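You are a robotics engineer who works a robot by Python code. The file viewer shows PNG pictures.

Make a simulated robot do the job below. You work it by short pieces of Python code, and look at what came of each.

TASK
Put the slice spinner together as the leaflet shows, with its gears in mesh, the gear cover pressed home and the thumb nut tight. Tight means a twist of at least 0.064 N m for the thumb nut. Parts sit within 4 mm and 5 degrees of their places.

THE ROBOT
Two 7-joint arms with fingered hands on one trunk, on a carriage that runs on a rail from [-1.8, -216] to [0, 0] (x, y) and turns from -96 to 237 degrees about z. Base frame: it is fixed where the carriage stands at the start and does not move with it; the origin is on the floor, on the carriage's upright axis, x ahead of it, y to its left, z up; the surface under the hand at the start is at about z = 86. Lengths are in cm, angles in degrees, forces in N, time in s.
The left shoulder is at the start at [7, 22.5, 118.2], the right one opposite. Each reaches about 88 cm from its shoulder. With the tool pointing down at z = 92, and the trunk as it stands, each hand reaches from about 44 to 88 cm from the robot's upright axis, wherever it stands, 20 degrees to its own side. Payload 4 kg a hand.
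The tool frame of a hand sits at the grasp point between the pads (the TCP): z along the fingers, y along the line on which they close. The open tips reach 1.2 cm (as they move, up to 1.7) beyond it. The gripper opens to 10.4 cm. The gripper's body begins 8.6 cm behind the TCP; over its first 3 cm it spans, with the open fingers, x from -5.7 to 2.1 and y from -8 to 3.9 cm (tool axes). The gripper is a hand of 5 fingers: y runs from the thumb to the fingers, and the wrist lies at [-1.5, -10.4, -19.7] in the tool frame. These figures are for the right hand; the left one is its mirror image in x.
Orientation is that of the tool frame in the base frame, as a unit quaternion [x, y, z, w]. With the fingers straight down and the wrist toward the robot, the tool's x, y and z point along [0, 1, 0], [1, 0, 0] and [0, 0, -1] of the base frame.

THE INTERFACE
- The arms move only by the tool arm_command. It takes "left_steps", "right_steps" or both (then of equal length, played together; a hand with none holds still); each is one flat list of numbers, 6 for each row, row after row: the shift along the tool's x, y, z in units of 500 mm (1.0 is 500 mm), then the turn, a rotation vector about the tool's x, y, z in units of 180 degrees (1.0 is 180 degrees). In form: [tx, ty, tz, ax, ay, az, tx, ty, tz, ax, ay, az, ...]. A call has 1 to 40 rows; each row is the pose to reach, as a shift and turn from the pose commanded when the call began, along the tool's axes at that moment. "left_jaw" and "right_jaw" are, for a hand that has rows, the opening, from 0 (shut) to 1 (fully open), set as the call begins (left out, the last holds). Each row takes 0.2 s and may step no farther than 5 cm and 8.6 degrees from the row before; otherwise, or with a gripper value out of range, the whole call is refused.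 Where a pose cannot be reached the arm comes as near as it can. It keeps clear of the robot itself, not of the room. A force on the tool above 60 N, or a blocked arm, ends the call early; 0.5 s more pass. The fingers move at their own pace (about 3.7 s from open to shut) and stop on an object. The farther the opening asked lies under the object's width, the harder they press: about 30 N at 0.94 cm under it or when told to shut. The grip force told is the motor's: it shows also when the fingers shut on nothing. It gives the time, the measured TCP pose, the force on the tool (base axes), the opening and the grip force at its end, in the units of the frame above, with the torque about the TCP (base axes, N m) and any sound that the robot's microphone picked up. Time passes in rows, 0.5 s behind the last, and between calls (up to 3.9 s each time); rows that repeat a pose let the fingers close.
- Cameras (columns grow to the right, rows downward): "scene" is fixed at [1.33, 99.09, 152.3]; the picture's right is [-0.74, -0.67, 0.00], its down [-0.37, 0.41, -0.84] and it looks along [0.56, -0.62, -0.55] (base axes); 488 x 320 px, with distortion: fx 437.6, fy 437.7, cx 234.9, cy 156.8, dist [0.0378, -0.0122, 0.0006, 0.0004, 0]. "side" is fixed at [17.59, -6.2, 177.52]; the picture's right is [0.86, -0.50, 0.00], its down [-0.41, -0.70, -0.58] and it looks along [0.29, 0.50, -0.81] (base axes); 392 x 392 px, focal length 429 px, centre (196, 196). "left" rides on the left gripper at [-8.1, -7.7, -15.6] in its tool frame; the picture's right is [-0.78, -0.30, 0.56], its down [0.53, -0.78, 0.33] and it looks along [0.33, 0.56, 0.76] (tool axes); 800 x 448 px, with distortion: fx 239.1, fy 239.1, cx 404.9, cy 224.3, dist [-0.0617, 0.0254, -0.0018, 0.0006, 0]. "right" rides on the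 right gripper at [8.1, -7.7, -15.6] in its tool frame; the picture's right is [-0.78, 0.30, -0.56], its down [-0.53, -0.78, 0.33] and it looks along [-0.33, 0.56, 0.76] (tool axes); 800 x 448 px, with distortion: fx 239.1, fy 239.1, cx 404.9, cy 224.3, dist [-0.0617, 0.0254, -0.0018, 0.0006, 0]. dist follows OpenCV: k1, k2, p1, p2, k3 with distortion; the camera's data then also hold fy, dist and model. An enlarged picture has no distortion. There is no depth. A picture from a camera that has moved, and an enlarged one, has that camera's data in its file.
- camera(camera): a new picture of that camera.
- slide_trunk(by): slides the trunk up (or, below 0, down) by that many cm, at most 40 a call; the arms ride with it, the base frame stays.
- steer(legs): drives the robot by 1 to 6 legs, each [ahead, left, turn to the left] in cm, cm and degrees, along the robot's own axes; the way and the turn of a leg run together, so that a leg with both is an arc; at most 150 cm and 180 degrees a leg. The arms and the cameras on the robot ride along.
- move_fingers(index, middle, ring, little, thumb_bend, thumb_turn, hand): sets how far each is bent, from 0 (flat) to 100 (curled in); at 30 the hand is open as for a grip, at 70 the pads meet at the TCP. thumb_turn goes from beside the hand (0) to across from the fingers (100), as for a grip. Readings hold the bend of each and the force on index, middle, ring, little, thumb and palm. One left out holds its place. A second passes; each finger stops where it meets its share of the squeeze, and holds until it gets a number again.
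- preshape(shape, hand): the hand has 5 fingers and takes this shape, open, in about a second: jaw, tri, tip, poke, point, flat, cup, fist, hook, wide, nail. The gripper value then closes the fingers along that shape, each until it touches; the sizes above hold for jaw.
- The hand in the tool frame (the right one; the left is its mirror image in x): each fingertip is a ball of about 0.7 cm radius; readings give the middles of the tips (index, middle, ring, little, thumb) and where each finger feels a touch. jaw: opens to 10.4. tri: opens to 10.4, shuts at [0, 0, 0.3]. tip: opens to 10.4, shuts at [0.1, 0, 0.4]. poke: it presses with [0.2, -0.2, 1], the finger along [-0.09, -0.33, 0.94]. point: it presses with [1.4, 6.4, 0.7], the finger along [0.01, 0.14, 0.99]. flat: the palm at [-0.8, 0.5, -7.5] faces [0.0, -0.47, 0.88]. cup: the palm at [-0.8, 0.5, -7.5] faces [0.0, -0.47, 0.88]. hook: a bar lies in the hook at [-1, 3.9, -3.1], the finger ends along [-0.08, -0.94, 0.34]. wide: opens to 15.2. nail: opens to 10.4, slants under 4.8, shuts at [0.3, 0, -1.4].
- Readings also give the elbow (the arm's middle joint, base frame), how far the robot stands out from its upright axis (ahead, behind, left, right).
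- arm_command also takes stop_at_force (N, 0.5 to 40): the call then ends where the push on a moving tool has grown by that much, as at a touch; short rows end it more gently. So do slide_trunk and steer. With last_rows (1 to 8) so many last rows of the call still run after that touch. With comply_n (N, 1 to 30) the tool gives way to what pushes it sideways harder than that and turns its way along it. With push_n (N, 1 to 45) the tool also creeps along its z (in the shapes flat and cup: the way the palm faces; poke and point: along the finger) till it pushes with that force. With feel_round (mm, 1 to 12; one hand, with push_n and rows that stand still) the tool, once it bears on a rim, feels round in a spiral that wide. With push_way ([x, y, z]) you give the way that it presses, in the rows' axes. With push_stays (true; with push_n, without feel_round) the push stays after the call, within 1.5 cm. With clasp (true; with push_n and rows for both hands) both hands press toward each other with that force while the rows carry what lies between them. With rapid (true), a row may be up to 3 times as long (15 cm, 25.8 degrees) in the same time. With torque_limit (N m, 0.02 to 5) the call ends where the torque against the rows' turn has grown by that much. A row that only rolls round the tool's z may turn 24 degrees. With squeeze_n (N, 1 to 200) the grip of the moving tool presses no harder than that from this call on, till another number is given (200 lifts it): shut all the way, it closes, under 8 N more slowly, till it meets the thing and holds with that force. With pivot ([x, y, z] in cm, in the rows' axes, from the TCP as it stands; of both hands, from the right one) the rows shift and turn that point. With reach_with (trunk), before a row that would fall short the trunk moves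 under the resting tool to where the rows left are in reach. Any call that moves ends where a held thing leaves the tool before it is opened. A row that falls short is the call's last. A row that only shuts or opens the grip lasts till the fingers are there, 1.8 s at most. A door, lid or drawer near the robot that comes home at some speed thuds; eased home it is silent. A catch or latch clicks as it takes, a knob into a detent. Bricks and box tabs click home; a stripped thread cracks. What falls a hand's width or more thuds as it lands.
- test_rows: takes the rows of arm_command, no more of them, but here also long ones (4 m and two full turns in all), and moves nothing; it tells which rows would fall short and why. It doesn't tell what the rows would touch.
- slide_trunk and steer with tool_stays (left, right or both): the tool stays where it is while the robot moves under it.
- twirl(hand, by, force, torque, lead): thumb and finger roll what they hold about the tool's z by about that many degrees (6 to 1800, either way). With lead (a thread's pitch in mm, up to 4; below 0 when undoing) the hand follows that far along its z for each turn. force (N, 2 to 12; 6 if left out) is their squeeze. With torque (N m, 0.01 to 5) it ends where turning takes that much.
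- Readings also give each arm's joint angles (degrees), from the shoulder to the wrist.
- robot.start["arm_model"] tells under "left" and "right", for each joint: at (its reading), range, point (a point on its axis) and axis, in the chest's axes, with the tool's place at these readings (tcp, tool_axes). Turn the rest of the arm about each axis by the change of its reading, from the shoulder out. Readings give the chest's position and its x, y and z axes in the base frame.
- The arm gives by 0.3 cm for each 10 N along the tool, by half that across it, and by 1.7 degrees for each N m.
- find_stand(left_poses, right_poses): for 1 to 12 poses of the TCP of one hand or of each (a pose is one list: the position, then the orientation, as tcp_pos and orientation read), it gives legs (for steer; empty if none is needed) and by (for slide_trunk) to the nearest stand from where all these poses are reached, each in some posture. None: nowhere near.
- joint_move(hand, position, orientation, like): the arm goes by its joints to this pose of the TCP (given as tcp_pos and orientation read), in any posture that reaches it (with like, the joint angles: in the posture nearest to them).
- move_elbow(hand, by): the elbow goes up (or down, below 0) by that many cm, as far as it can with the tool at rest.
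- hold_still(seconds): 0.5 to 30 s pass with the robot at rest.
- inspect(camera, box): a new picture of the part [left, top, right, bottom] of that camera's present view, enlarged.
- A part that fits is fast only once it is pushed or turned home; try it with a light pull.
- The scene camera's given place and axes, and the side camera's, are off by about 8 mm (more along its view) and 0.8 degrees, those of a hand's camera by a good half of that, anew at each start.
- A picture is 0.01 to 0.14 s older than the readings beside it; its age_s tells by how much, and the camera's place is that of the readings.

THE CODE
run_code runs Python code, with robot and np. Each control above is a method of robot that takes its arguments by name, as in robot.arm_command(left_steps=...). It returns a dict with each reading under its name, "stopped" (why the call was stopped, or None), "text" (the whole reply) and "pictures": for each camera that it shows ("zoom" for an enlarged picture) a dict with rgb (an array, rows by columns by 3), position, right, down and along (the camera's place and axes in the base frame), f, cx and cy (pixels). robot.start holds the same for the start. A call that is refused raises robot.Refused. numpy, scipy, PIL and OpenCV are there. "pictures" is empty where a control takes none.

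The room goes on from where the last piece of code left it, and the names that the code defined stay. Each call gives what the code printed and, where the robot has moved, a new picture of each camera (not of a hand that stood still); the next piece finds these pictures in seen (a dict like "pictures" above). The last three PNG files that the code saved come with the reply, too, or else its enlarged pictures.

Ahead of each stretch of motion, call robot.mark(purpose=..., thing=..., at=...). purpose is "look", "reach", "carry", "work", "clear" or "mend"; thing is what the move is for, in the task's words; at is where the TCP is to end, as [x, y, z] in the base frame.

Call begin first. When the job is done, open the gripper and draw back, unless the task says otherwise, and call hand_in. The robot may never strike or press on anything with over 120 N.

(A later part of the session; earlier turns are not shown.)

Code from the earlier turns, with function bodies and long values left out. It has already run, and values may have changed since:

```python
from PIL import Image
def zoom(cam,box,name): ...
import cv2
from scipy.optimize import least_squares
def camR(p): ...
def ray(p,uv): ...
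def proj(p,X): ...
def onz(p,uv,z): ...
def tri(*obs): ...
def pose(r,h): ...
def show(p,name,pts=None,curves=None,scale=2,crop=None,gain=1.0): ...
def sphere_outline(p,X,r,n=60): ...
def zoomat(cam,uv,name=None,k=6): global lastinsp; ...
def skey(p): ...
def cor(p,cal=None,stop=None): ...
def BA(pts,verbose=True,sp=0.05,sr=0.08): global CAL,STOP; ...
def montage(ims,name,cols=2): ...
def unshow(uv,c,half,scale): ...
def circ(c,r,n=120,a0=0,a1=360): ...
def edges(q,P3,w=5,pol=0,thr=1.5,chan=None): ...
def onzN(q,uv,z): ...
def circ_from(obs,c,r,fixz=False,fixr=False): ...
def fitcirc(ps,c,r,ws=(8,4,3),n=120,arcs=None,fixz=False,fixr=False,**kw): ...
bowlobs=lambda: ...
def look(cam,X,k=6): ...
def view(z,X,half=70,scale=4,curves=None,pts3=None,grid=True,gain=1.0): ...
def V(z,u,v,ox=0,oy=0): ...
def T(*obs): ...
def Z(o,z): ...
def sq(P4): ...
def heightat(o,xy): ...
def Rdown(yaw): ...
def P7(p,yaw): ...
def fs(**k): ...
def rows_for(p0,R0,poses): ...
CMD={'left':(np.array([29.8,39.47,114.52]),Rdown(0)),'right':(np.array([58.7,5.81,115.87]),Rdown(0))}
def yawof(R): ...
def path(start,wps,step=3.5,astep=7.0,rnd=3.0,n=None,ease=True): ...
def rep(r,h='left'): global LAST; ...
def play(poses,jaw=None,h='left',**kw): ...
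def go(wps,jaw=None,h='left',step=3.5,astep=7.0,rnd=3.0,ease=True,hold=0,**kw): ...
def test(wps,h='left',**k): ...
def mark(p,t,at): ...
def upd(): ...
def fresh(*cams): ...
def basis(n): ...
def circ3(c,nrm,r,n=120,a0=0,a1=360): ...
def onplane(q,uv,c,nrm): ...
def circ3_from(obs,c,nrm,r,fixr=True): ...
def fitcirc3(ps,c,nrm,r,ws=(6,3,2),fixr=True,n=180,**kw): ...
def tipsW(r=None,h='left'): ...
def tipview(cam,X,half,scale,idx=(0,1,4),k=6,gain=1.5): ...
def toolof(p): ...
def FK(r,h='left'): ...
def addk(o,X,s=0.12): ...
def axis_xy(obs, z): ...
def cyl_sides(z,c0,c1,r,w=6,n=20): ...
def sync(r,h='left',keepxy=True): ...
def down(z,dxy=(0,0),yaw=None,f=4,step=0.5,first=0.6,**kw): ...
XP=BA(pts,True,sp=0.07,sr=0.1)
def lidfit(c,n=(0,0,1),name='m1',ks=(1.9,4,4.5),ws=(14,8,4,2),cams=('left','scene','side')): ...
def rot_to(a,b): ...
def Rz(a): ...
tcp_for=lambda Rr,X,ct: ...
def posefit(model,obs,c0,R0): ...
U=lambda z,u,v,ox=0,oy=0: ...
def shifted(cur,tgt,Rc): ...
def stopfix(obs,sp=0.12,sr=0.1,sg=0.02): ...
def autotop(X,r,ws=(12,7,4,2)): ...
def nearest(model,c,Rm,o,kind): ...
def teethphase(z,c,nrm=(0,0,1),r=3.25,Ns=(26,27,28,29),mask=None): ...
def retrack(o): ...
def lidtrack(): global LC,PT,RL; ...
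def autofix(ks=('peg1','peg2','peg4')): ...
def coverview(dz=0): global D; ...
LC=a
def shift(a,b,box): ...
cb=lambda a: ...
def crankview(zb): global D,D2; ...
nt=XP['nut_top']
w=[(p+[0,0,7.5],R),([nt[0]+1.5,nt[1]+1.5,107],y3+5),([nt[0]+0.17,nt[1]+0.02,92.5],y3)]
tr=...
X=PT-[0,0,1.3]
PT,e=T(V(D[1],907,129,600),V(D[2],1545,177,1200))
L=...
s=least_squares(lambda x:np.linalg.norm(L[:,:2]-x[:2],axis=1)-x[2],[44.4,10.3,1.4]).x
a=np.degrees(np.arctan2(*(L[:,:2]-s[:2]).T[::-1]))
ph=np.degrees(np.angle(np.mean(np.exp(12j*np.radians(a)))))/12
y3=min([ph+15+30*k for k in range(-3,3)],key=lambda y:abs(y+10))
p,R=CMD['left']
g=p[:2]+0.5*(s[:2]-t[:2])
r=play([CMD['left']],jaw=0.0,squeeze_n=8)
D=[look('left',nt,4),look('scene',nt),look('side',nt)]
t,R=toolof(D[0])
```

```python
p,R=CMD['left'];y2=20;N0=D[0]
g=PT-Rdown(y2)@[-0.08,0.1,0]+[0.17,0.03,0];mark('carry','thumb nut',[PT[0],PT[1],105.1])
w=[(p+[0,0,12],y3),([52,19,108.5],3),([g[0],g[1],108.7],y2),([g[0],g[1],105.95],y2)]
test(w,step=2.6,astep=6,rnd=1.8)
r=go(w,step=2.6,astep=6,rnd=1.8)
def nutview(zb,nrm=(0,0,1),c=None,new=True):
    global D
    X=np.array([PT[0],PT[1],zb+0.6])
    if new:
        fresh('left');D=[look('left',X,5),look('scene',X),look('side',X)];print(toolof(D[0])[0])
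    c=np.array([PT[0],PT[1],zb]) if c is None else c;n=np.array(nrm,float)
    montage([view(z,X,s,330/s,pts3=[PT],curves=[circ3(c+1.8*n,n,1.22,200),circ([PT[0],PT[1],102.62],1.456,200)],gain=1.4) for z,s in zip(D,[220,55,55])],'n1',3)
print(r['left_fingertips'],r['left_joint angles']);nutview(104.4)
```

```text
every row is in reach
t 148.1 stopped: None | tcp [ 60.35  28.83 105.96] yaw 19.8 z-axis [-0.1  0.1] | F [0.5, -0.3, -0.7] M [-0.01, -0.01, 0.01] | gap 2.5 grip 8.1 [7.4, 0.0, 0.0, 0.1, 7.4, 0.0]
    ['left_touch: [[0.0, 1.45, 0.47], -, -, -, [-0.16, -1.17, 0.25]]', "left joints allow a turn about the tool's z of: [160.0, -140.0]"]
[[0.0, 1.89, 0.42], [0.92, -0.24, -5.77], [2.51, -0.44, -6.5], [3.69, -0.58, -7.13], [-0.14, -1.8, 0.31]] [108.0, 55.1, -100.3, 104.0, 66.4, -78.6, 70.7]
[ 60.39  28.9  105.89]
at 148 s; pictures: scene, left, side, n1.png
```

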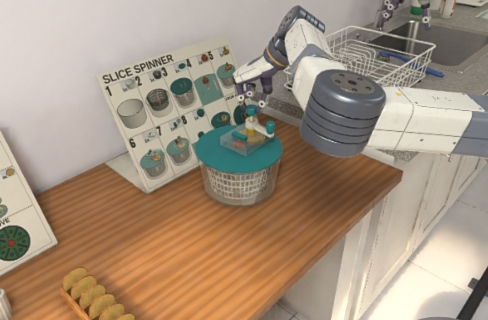

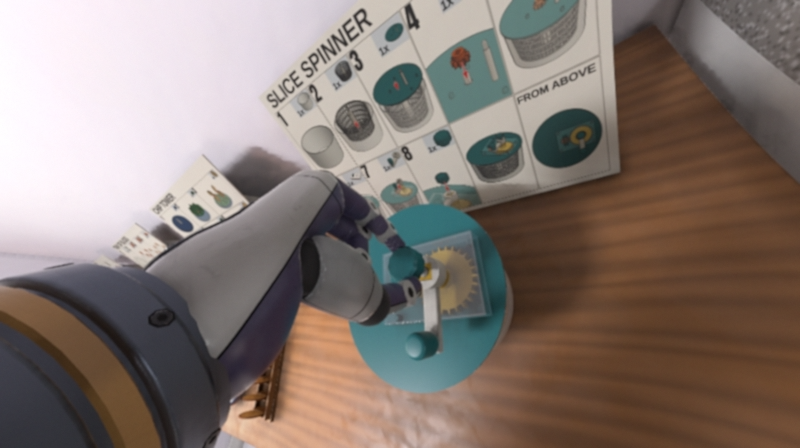

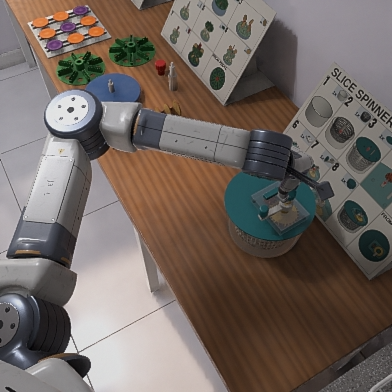

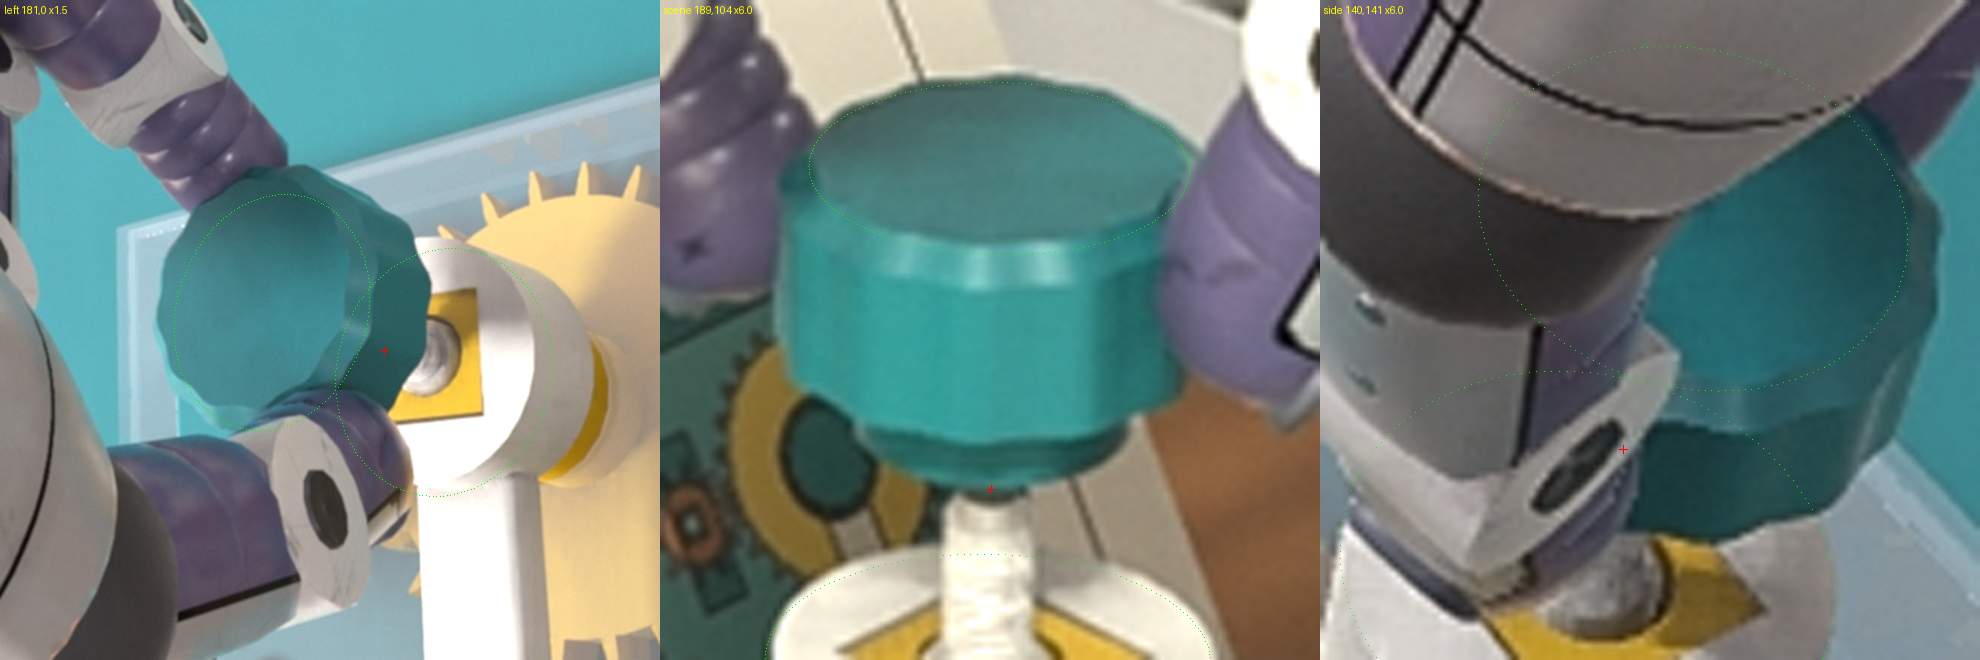

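```python
ck=lambda a,y=-3.2:np.array([PT[0],PT[1]-0.0,102.62])+Rz(a+y)@[1.04,0,0]
stopfix([(ck(-45),V(D[0],477,287)),(ck(-135),V(D[0],484,415))])
ob=[(cor(D[0]),[V(D[0],u,v)[1] for u,v in [(250,183),(292,183),(328,210),(347,262),(344,322),(320,378),(230,416),(187,392),(163,338),(168,275),(200,218)]]),
(cor(D[1]),[V(D[1],u,v,660)[1] for u,v in [(808,165),(830,202),(885,230),(962,243),(1050,241),(1125,221),(1183,150),(1130,105),(1020,80),(920,85),(845,118)]]),
(cor(D[2]),[V(D[2],u,v,1320)[1] for u,v in [(1895,190),(1897,270),(1850,340),(1760,385),(1680,385),(1850,120)]])]
c,n_,r_,e=circ3_from(ob,np.array([PT[0],PT[1],106.25]),[0,0,1],1.22,False);print(c,n_*57.3,r_,e)
print('boss',circ_from([(cor(D[1]),[V(D[1],u,v,660)[1] for u,v in [(855,428),(880,462),(930,483),(995,489),(1060,480),(1110,455),(1129,425)]])],[PT[0],PT[1],c[2]-1.8],0.9,fixz=True))
nutview(104.4,n_,c-1.8*n_,False)
```

```text
stopfix [-0.14 -0.09 -0.12] [-0.03  0.03 -0.  ] [0.03 0.02]
[ 60.36  28.75 106.24] [ 1.4   0.32 57.28] 1.2005828701329906 0.01870009403838191
boss (array([ 60.26,  28.9 , 104.44]), np.float64(0.883868828828525), 0.009684741630437643)
at 148 s; pictures: n1.png
```

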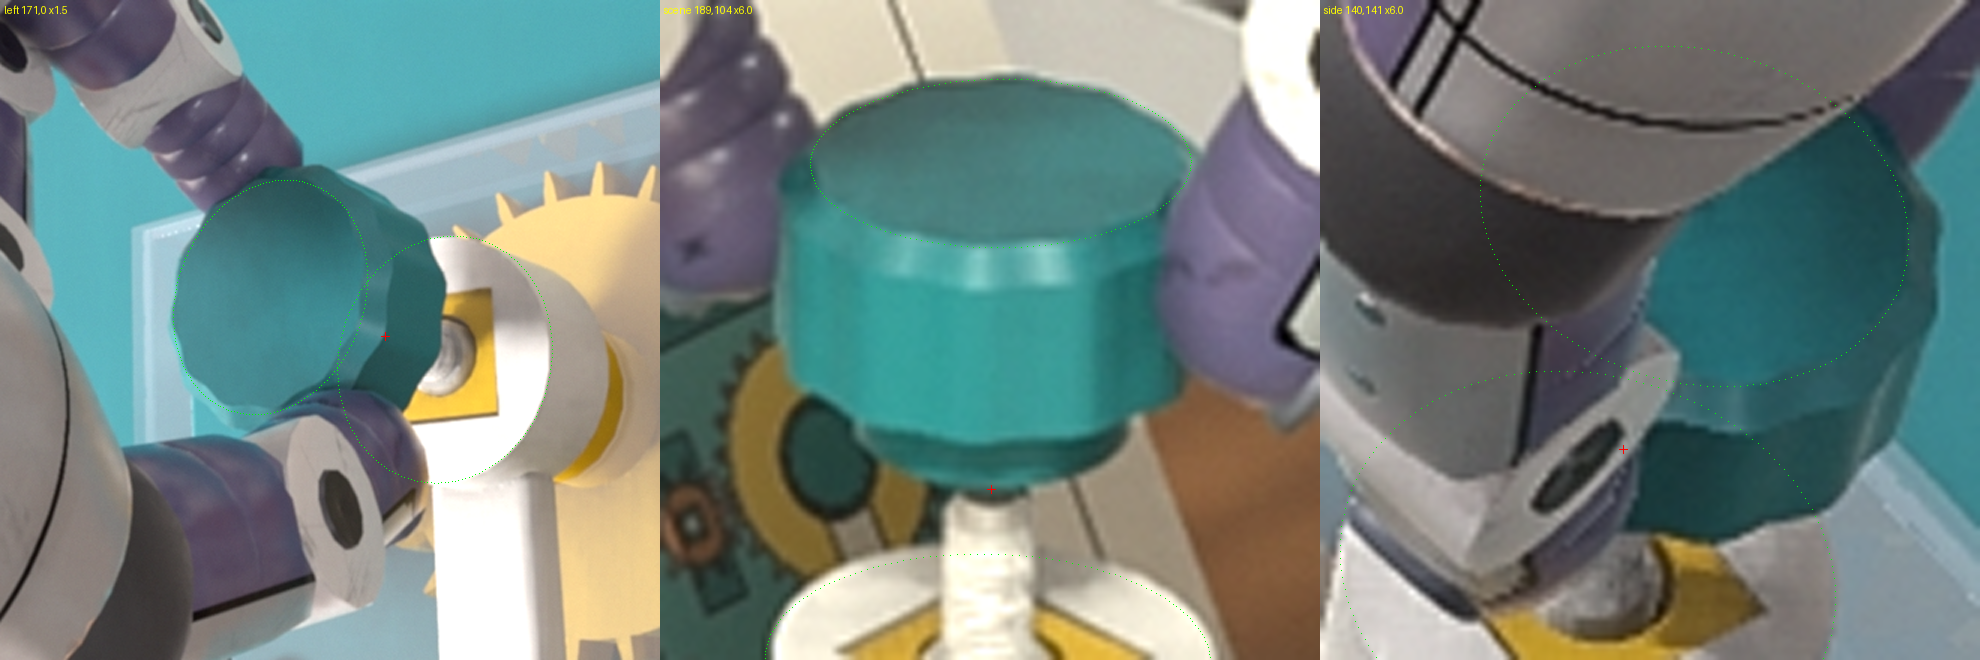

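```python
p,R=CMD['left']
r=play([(p+[-0.02,0,-d],R) for d in np.arange(0.15,1.85,0.15)],stop_at_force=2.0)
if r['stopped']: sync(r)
print(r['left_fingertips']);nutview(104.44-(105.96-r['left_tcp_pos'][2]))
```

```text
t 150.9 stopped: stopped in row 11 (left hand): the force on the tool changed by as much as was asked; the commanded pose now lies on the row's line, as far along as the tool got | tcp [ 60.19  28.78 104.65] yaw 20.2 z-axis [-0.1  0.1] | F [0.6, 0.1, 0.7] M [-0.01, -0.02, 0.01] | gap 2.55 grip 7.8 [7.6, 0.0, 0.0, 0.0, 6.9, 0.0]
    ['left_touch: [[0.07, 1.37, 0.34], -, -, -, [-0.01, -1.37, 0.19]]', "left joints allow a turn about the tool's z of: [160.0, -140.0]", "stopped in row 11 (left hand): the force on the tool changed by as much as was asked; the commanded pose now lies on the row's line, as far along as the tool got"]
[[0.0, 1.89, 0.42], [0.92, -0.24, -5.77], [2.51, -0.44, -6.5], [3.69, -0.58, -7.13], [0.0, -1.8, 0.25]]
[ 60.23  28.79 104.54]
at 151 s; pictures: scene, left, side, n1.png
```

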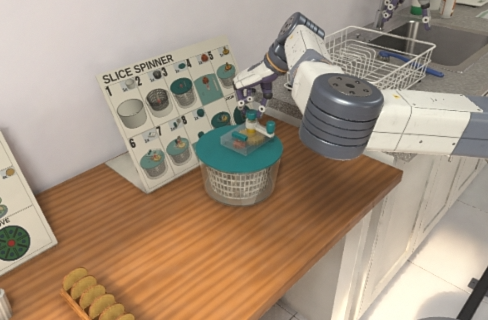

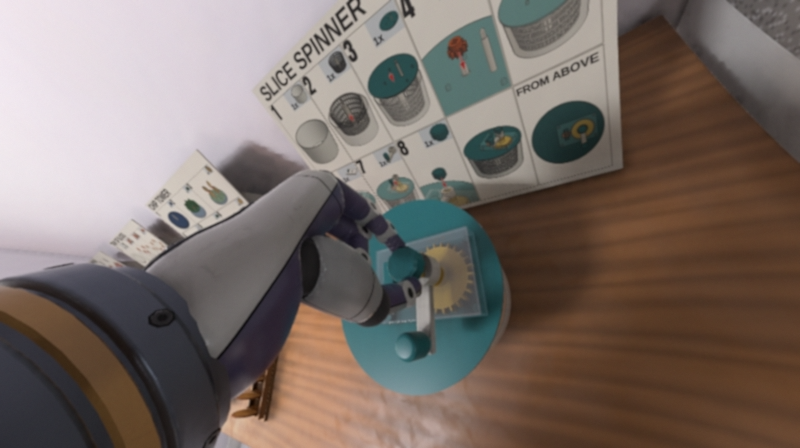

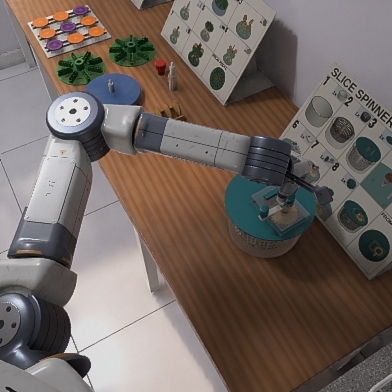

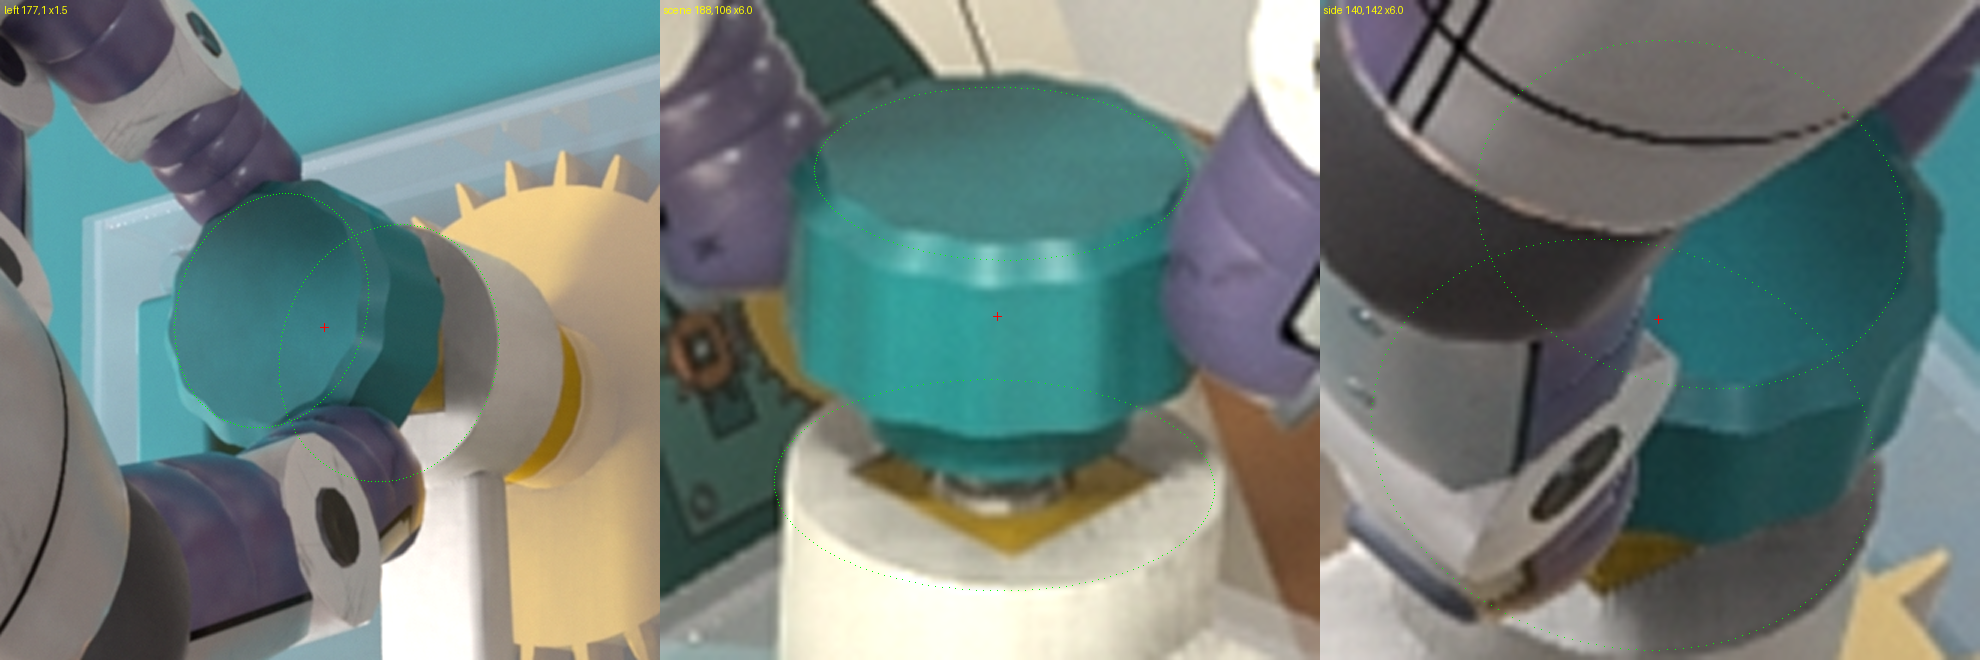

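```python
mark('work','thumb nut',[PT[0],PT[1],104.25])
NS0=D[1];NL0=D[0]
r=rep(robot.twirl(hand='left',by=360,force=8,torque=0.10,lead=1.25))
print(r['left_fingertips']);nutview(103.13)
```

```text
t 171.4 stopped: None | tcp [ 60.15  28.83 104.51] yaw 20.2 z-axis [-0.1  0.1] | F [0.4, -0.9, -0.6] M [-0.03, -0.03, -0.01] | gap 3.39 grip 0.0 [0.1, 0.0, 0.0, 0.1, 0.1, 0.0]
    ['fingers rolled: 358.0', 'strokes: 10']
[[0.0, 2.38, 0.39], [0.74, -0.34, -5.11], [2.49, -0.49, -5.91], [3.68, -0.6, -6.5], [0.1, -2.36, 0.35]]
[ 60.21  28.76 104.3 ]
at 171 s; pictures: scene, left, side, n1.png
```

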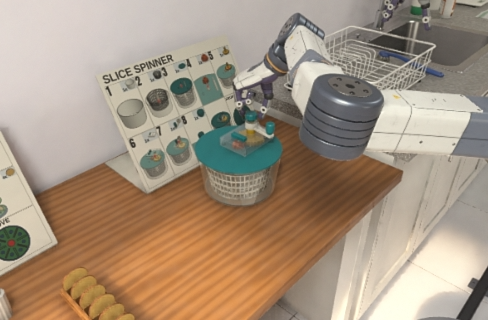

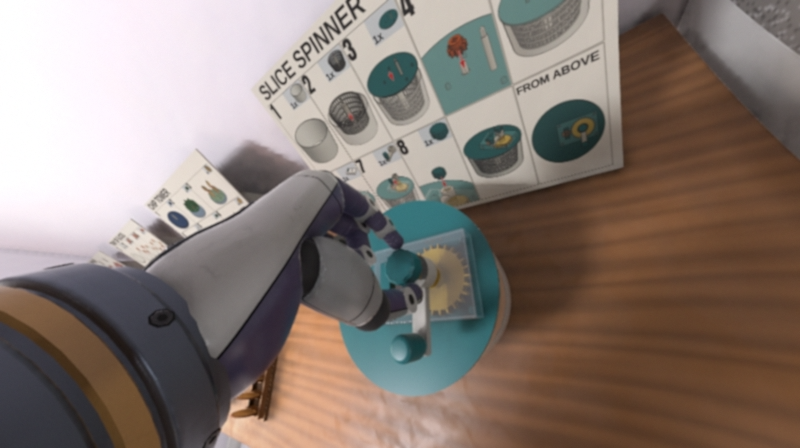

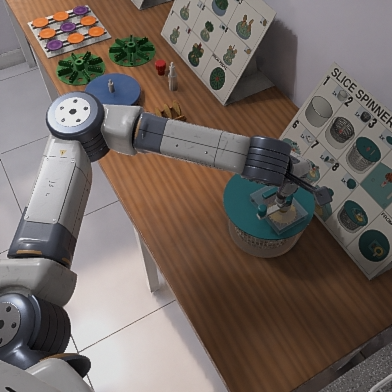

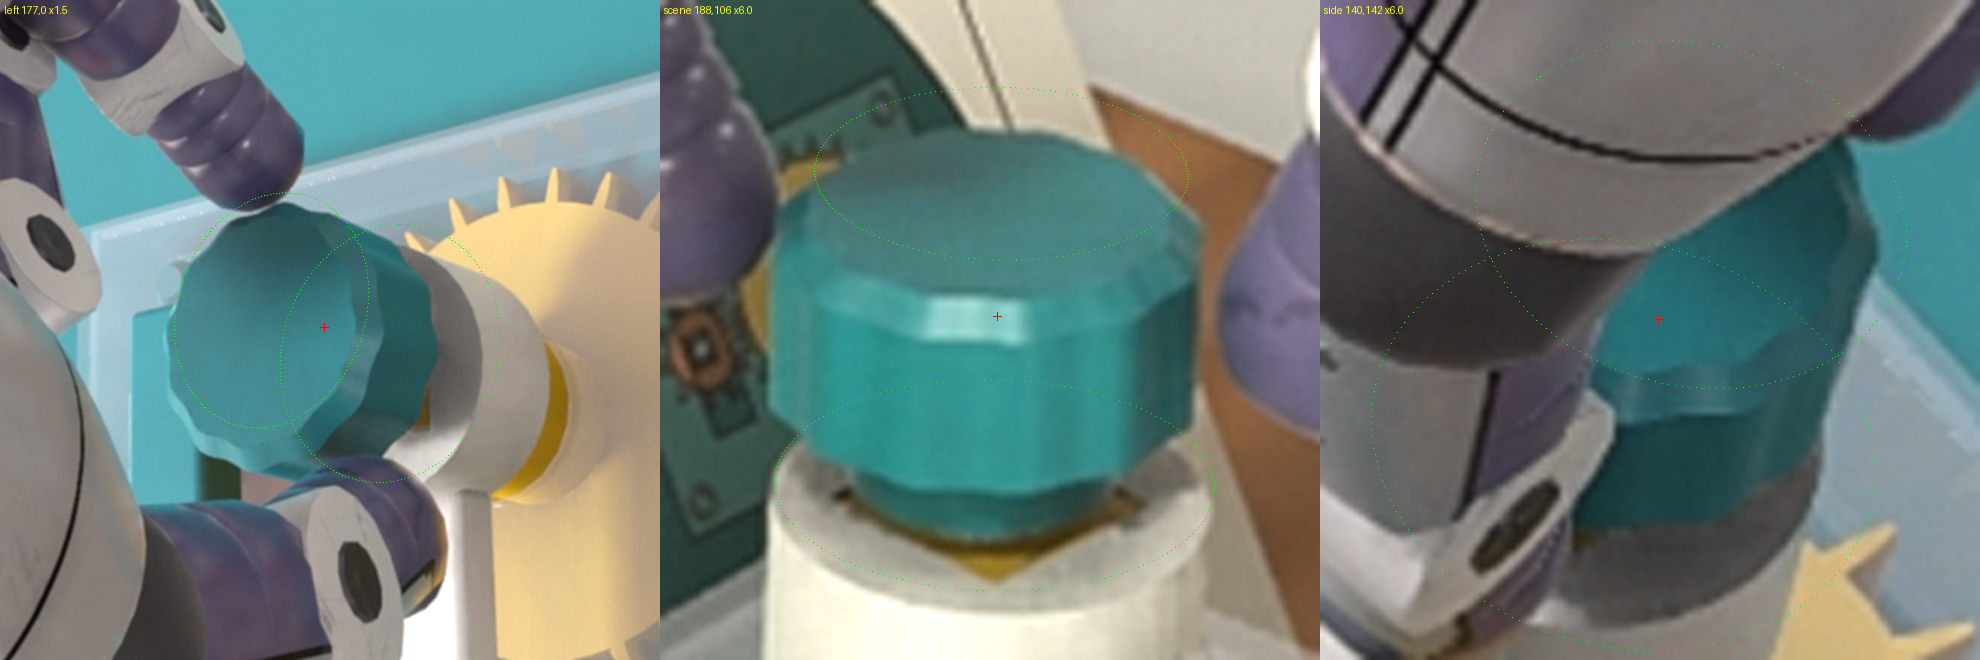

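```python
ob=[(cor(D[1]),[V(D[1],u,v,660)[1] for u,v in [(768,505),(800,562),(870,596),(990,613),(1110,598),(1185,560),(1211,510)]]),(cor(D[2]),[V(D[2],u,v,1320)[1] for u,v in [(1822,460),(1795,545),(1730,603),(1640,625),(1570,620)]])]
print('crank top',circ_from(ob,[60.2,29,102.62],1.456,fixr=True))
ob=[(cor(D[1]),[V(D[1],u,v,660)[1] for u,v in [(803,222),(840,268),(930,293),(1020,296),(1110,278),(1168,245),(1165,190),(1100,147),(1000,130),(890,140),(825,175)]]),(cor(D[2]),[V(D[2],u,v,1320)[1] for u,v in [(1840,225),(1820,300),(1765,350),(1690,375),(1620,368),(1825,160)]])]
c,r_,e=circ_from(ob,[60.2,29,104.8],1.2,fixr=True);print('nut top',c,e)
cl_,_,e=circ_from([(cor(D[0]),[V(D[0],u,v)[1] for u,v in [(268,212),(308,222),(340,258),(355,310),(342,370),(305,425),(250,447),(200,430),(172,385),(170,320),(200,255)]])],c,1.2,fixz=True,fixr=True)
t,R=toolof(D[0]);print('nut in tool',R.T@(cl_-t),e)
c2,n2,zs=lidfit(LC,ks=(4.5,4),cams=('scene','side'),ws=(8,4,2),name='n1')
```

```text
crank top (array([ 60.19,  29.01, 102.61]), np.float64(1.456), 0.010195717257714176)
nut top [ 60.2   29.05 104.8 ] 0.01807402354253207
nut in tool [ 0.2   0.06 -0.51] 0.008615235696406653
lid [60.06 33.66 97.44] tilt [-0.87  0.85] res 0.022
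at 171 s; pictures: n1.png
```

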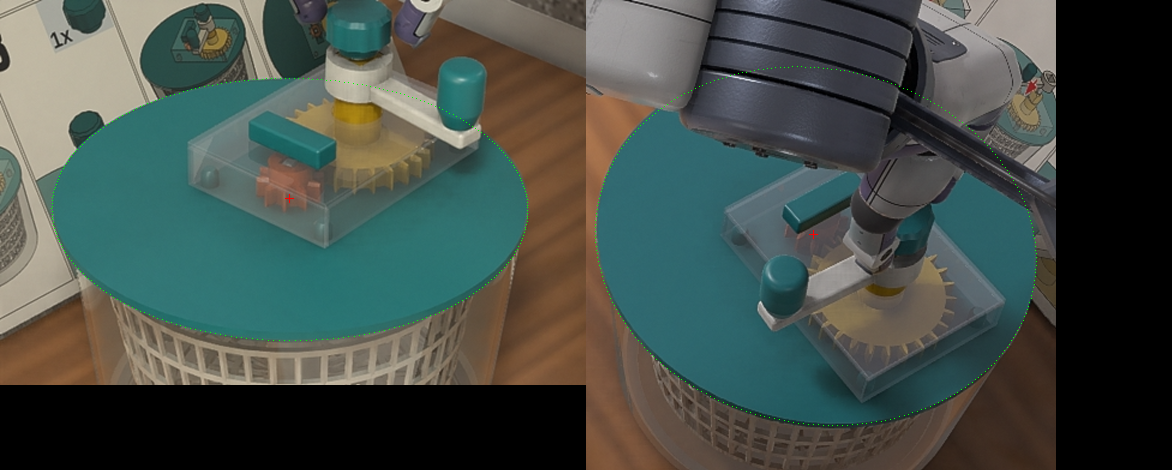

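```python
NS1=D[1];NL1=D[0]
r=rep(robot.twirl(hand='left',by=450,force=8,torque=0.10,lead=2.0))
print(r['left_fingertips']);nutview(103.13)
```

```text
t 196.4 stopped: the twist at the wrist rose to the torque asked for | tcp [ 60.28  28.84 104.21] yaw 20.2 z-axis [-0.1  0.1] | F [-0.2, -0.1, 0.2] M [-0.01, 0.02, 0.02] | gap 2.68 grip 0.1 [0.0, 0.0, 0.1, 0.0, 0.0, 0.1]
    ['left_mean force: [0.16, -0.24, 0.06]', 'right_mean force: [-0.08, -0.1, -0.06]', 'fingers rolled: 420.0', 'strokes: 11']
[[-0.85, 2.12, 0.37], [0.83, -0.28, -4.96], [2.5, -0.54, -5.69], [3.69, -0.74, -6.41], [0.92, -1.99, 0.29]]
[ 60.11  28.79 104.2 ]
at 196 s; pictures: scene, left, side, n1.png
```

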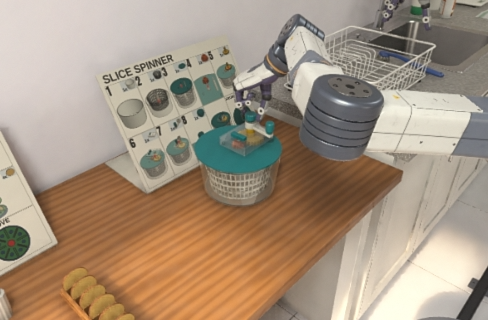

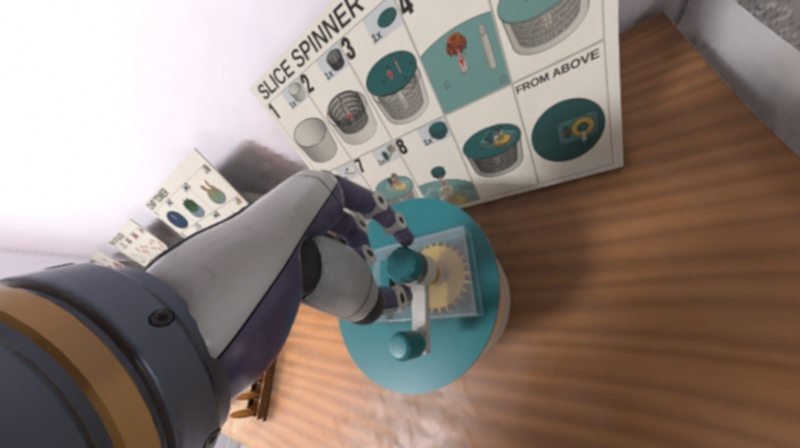

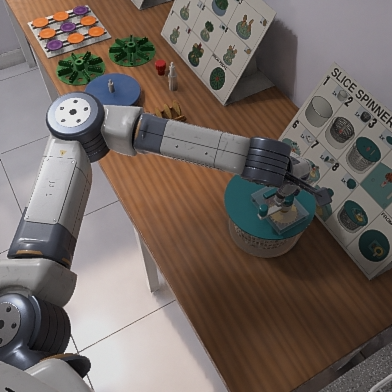

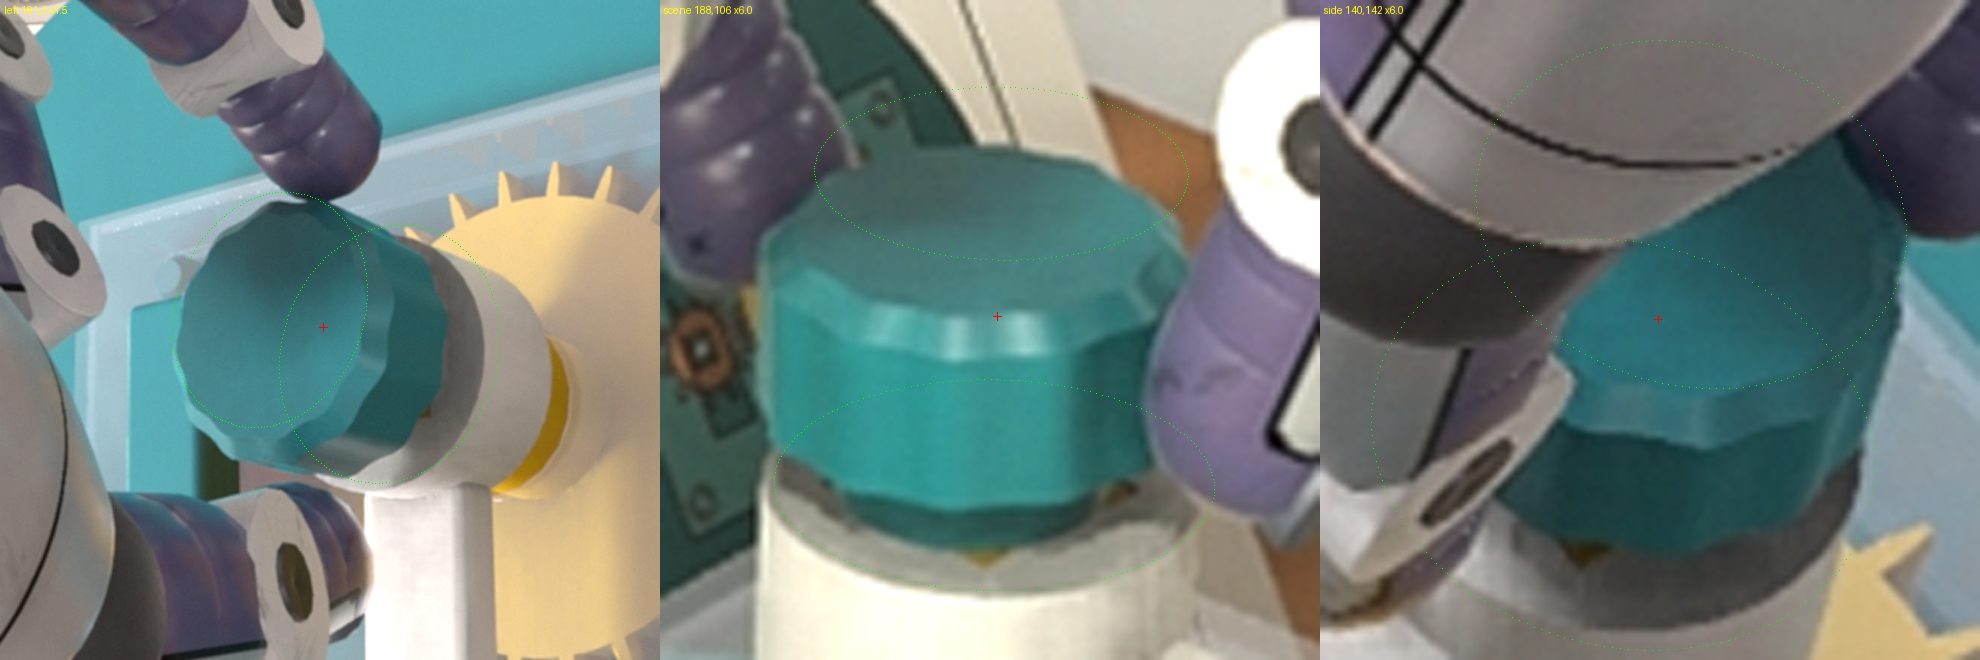

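```python
p,R=CMD['left'];CMD['left']=(np.array([p[0],p[1],104.3]),R);p=CMD['left'][0]
mark('work','thumb nut',[60.3,28.95,104.2])
r=play([(p+[0.05,0.15,0],R)]*2,jaw=0.34);print(r['left_fingertips'])
r=play([CMD['left']],jaw=0.0,squeeze_n=9);print(r['left_fingertips'])
def twist(a,n=4):
    p,R=CMD['left'];k=max(1,int(np.ceil(a/1.5)))
    r=play([(p,Rz(-a*(i+1)/k)@R) for i in range(k)],torque_limit=0.16)
    M=[r['left_moment'][2]]+[robot.hold_still(seconds=0.5)['left_moment'][2] for _ in range(n-1)]
    print('Mz',M,np.mean(M),r['left_fingertips']);return np.mean(M)
nutview(102.8);NL2=D[0];NS2=D[1]
m=twist(4,3);nutview(102.8)
```

```text
t 197.1 stopped: None | tcp [ 60.38  29.1  104.21] yaw 20.2 z-axis [-0.1  0.1] | F [-0.4, -0.7, -0.3] M [0.0, 0.0, 0.0] | gap 3.32 grip 0.1 [0.0, 0.0, 0.1, 0.1, 0.1, 0.0]
    ["left joints allow a turn about the tool's z of: [160.0, -140.0]"]
[[0.02, 2.42, 0.51], [0.96, -0.29, -4.7], [2.54, -0.68, -5.57], [3.65, -0.87, -6.23], [0.01, -2.53, 0.33]]
t 198.4 stopped: None | tcp [ 60.39  29.09 104.16] yaw 20.2 z-axis [-0.1  0.1] | F [-0.2, 0.8, -0.8] M [0.03, 0.0, -0.01] | gap 2.35 grip 9.2 [8.4, 0.0, 0.1, 0.0, 8.4, 0.1]
    ['left_mean force: [0.3, -0.01, 0.07]', 'left_touch: [[0.03, 1.41, 0.37], -, -, -, [-0.05, -1.35, 0.24]]', 'right_mean force: [-0.24, -0.23, -0.11]', "left joints allow a turn about the tool's z of: [160.0, -140.0]"]
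[[0.01, 1.83, 0.42], [0.88, -0.3, -5.24], [2.52, -0.66, -6.0], [3.66, -0.69, -6.6], [-0.01, -1.88, 0.34]]
[ 60.25  29.09 104.17]
t 199.6 stopped: None | tcp [ 60.36  29.02 104.3 ] yaw 16.3 z-axis [ 0.2 -0.1] | F [-0.5, -0.6, -0.1] M [0.0, 0.01, -0.01] | gap 2.35 grip 9.0 [8.0, 0.1, 0.1, 0.1, 8.4, 0.1]
    ['left_touch: [[0.03, 1.42, 0.44], -, -, -, [-0.09, -1.32, 0.27]]', "left joints allow a turn about the tool's z of: [160.0, -140.0]"]
Mz [-0.01, 0.05, 0.03] 0.023333333333333334 [[0.01, 1.83, 0.42], [0.94, -0.25, -5.86], [2.5, -0.35, -6.59], [3.71, -0.51, -7.01], [-0.11, -1.83, 0.25]]
[ 60.2   28.93 104.29]
at 201 s; pictures: scene, left, side, n1.png
```

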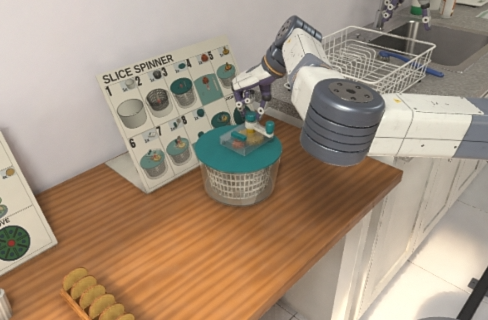

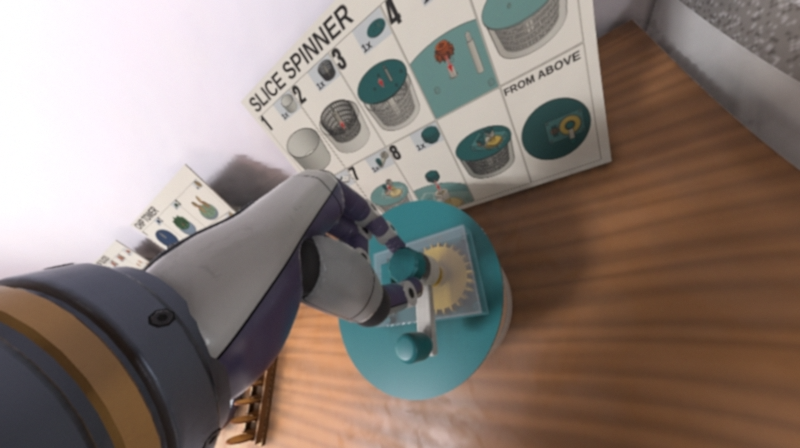

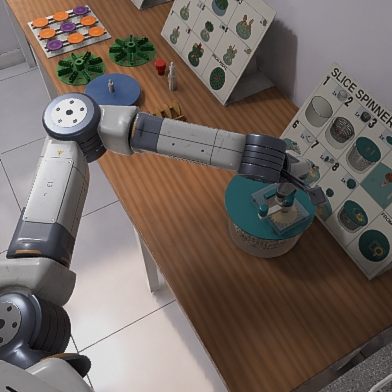

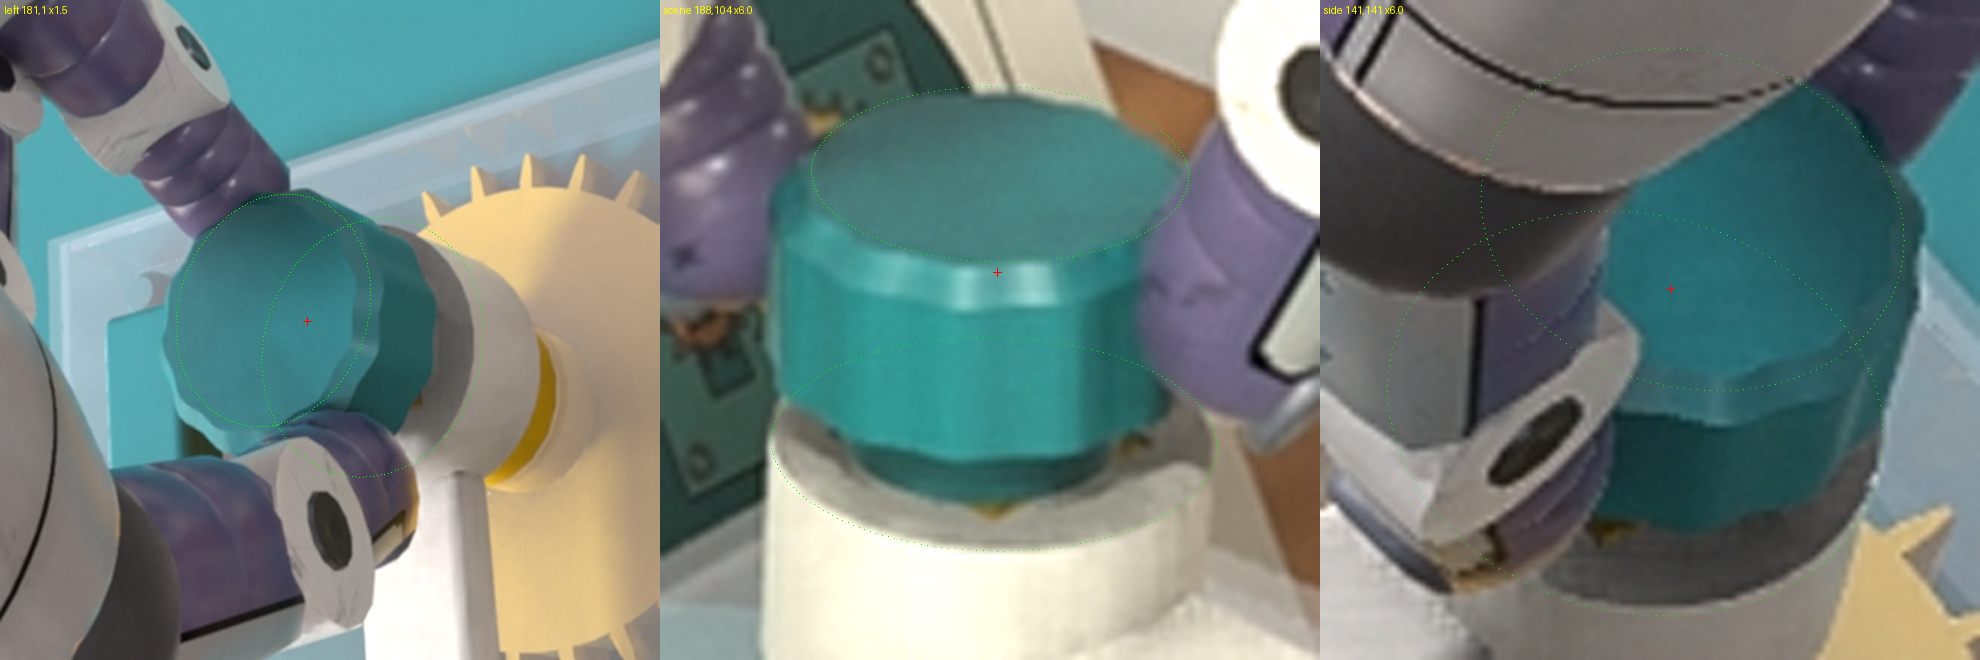

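```python
def topview(z,c,half=2.0,n=500,gain=2.0):
    g=np.linspace(-half,half,n);xx,yy=np.meshgrid(g,-g)
    uv=proj(cor(z),np.c_[xx.ravel()+c[0],yy.ravel()+c[1],np.full(n*n,c[2])]).astype(np.float32).reshape(n,n,2)
    return np.clip(cv2.remap(z['rgb'],uv[...,0],uv[...,1],cv2.INTER_CUBIC)*float(gain),0,255).astype(np.uint8)
def relrot(a,b,mask=None):
    ga,gb=[cv2.cvtColor(x,cv2.COLOR_RGB2GRAY).astype(np.float32) for x in (a,b)]
    f=lambda g:np.hypot(cv2.Sobel(cv2.GaussianBlur(g,(0,0),2.5),-1,1,0),cv2.Sobel(cv2.GaussianBlur(g,(0,0),2.5),-1,0,1)).clip(0,25)
    W=np.eye(2,3,dtype=np.float32);W[:,2]=cv2.phaseCorrelate(f(ga),f(gb))[0]
    cc,W=cv2.findTransformECC(f(ga),f(gb),W,cv2.MOTION_EUCLIDEAN,(3,200,1e-6),mask,5)
    return round(-np.degrees(np.arctan2(W[1,0],W[0,0])),2),round(cc,2)
c=[60.25,28.9,104.66]
ims=[topview(z,c) for z in (NL2,D[0],NS2,D[1])]
montage([Image.fromarray(i) for i in ims],'n1',4)
a,b=[topview(z,[60.2,29.5,99.7],5,600,1.2) for z in (NS2,D[1])];print('assembly',relrot(a,b))
print('handle',shift(NS2,D[1],(140,225,235,290)),'knob',shift(NS2,D[1],(325,160,385,260)))
montage([show(NS2,None),show(D[1],None)],'n2')
```

```text
assembly (np.float32(-0.15), 0.91)
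handle (array([-0.8, -2. ]), 1.0) knob (array([-1.4, -1.6]), 1.0)
at 201 s; pictures: n1.png, n2.png
```

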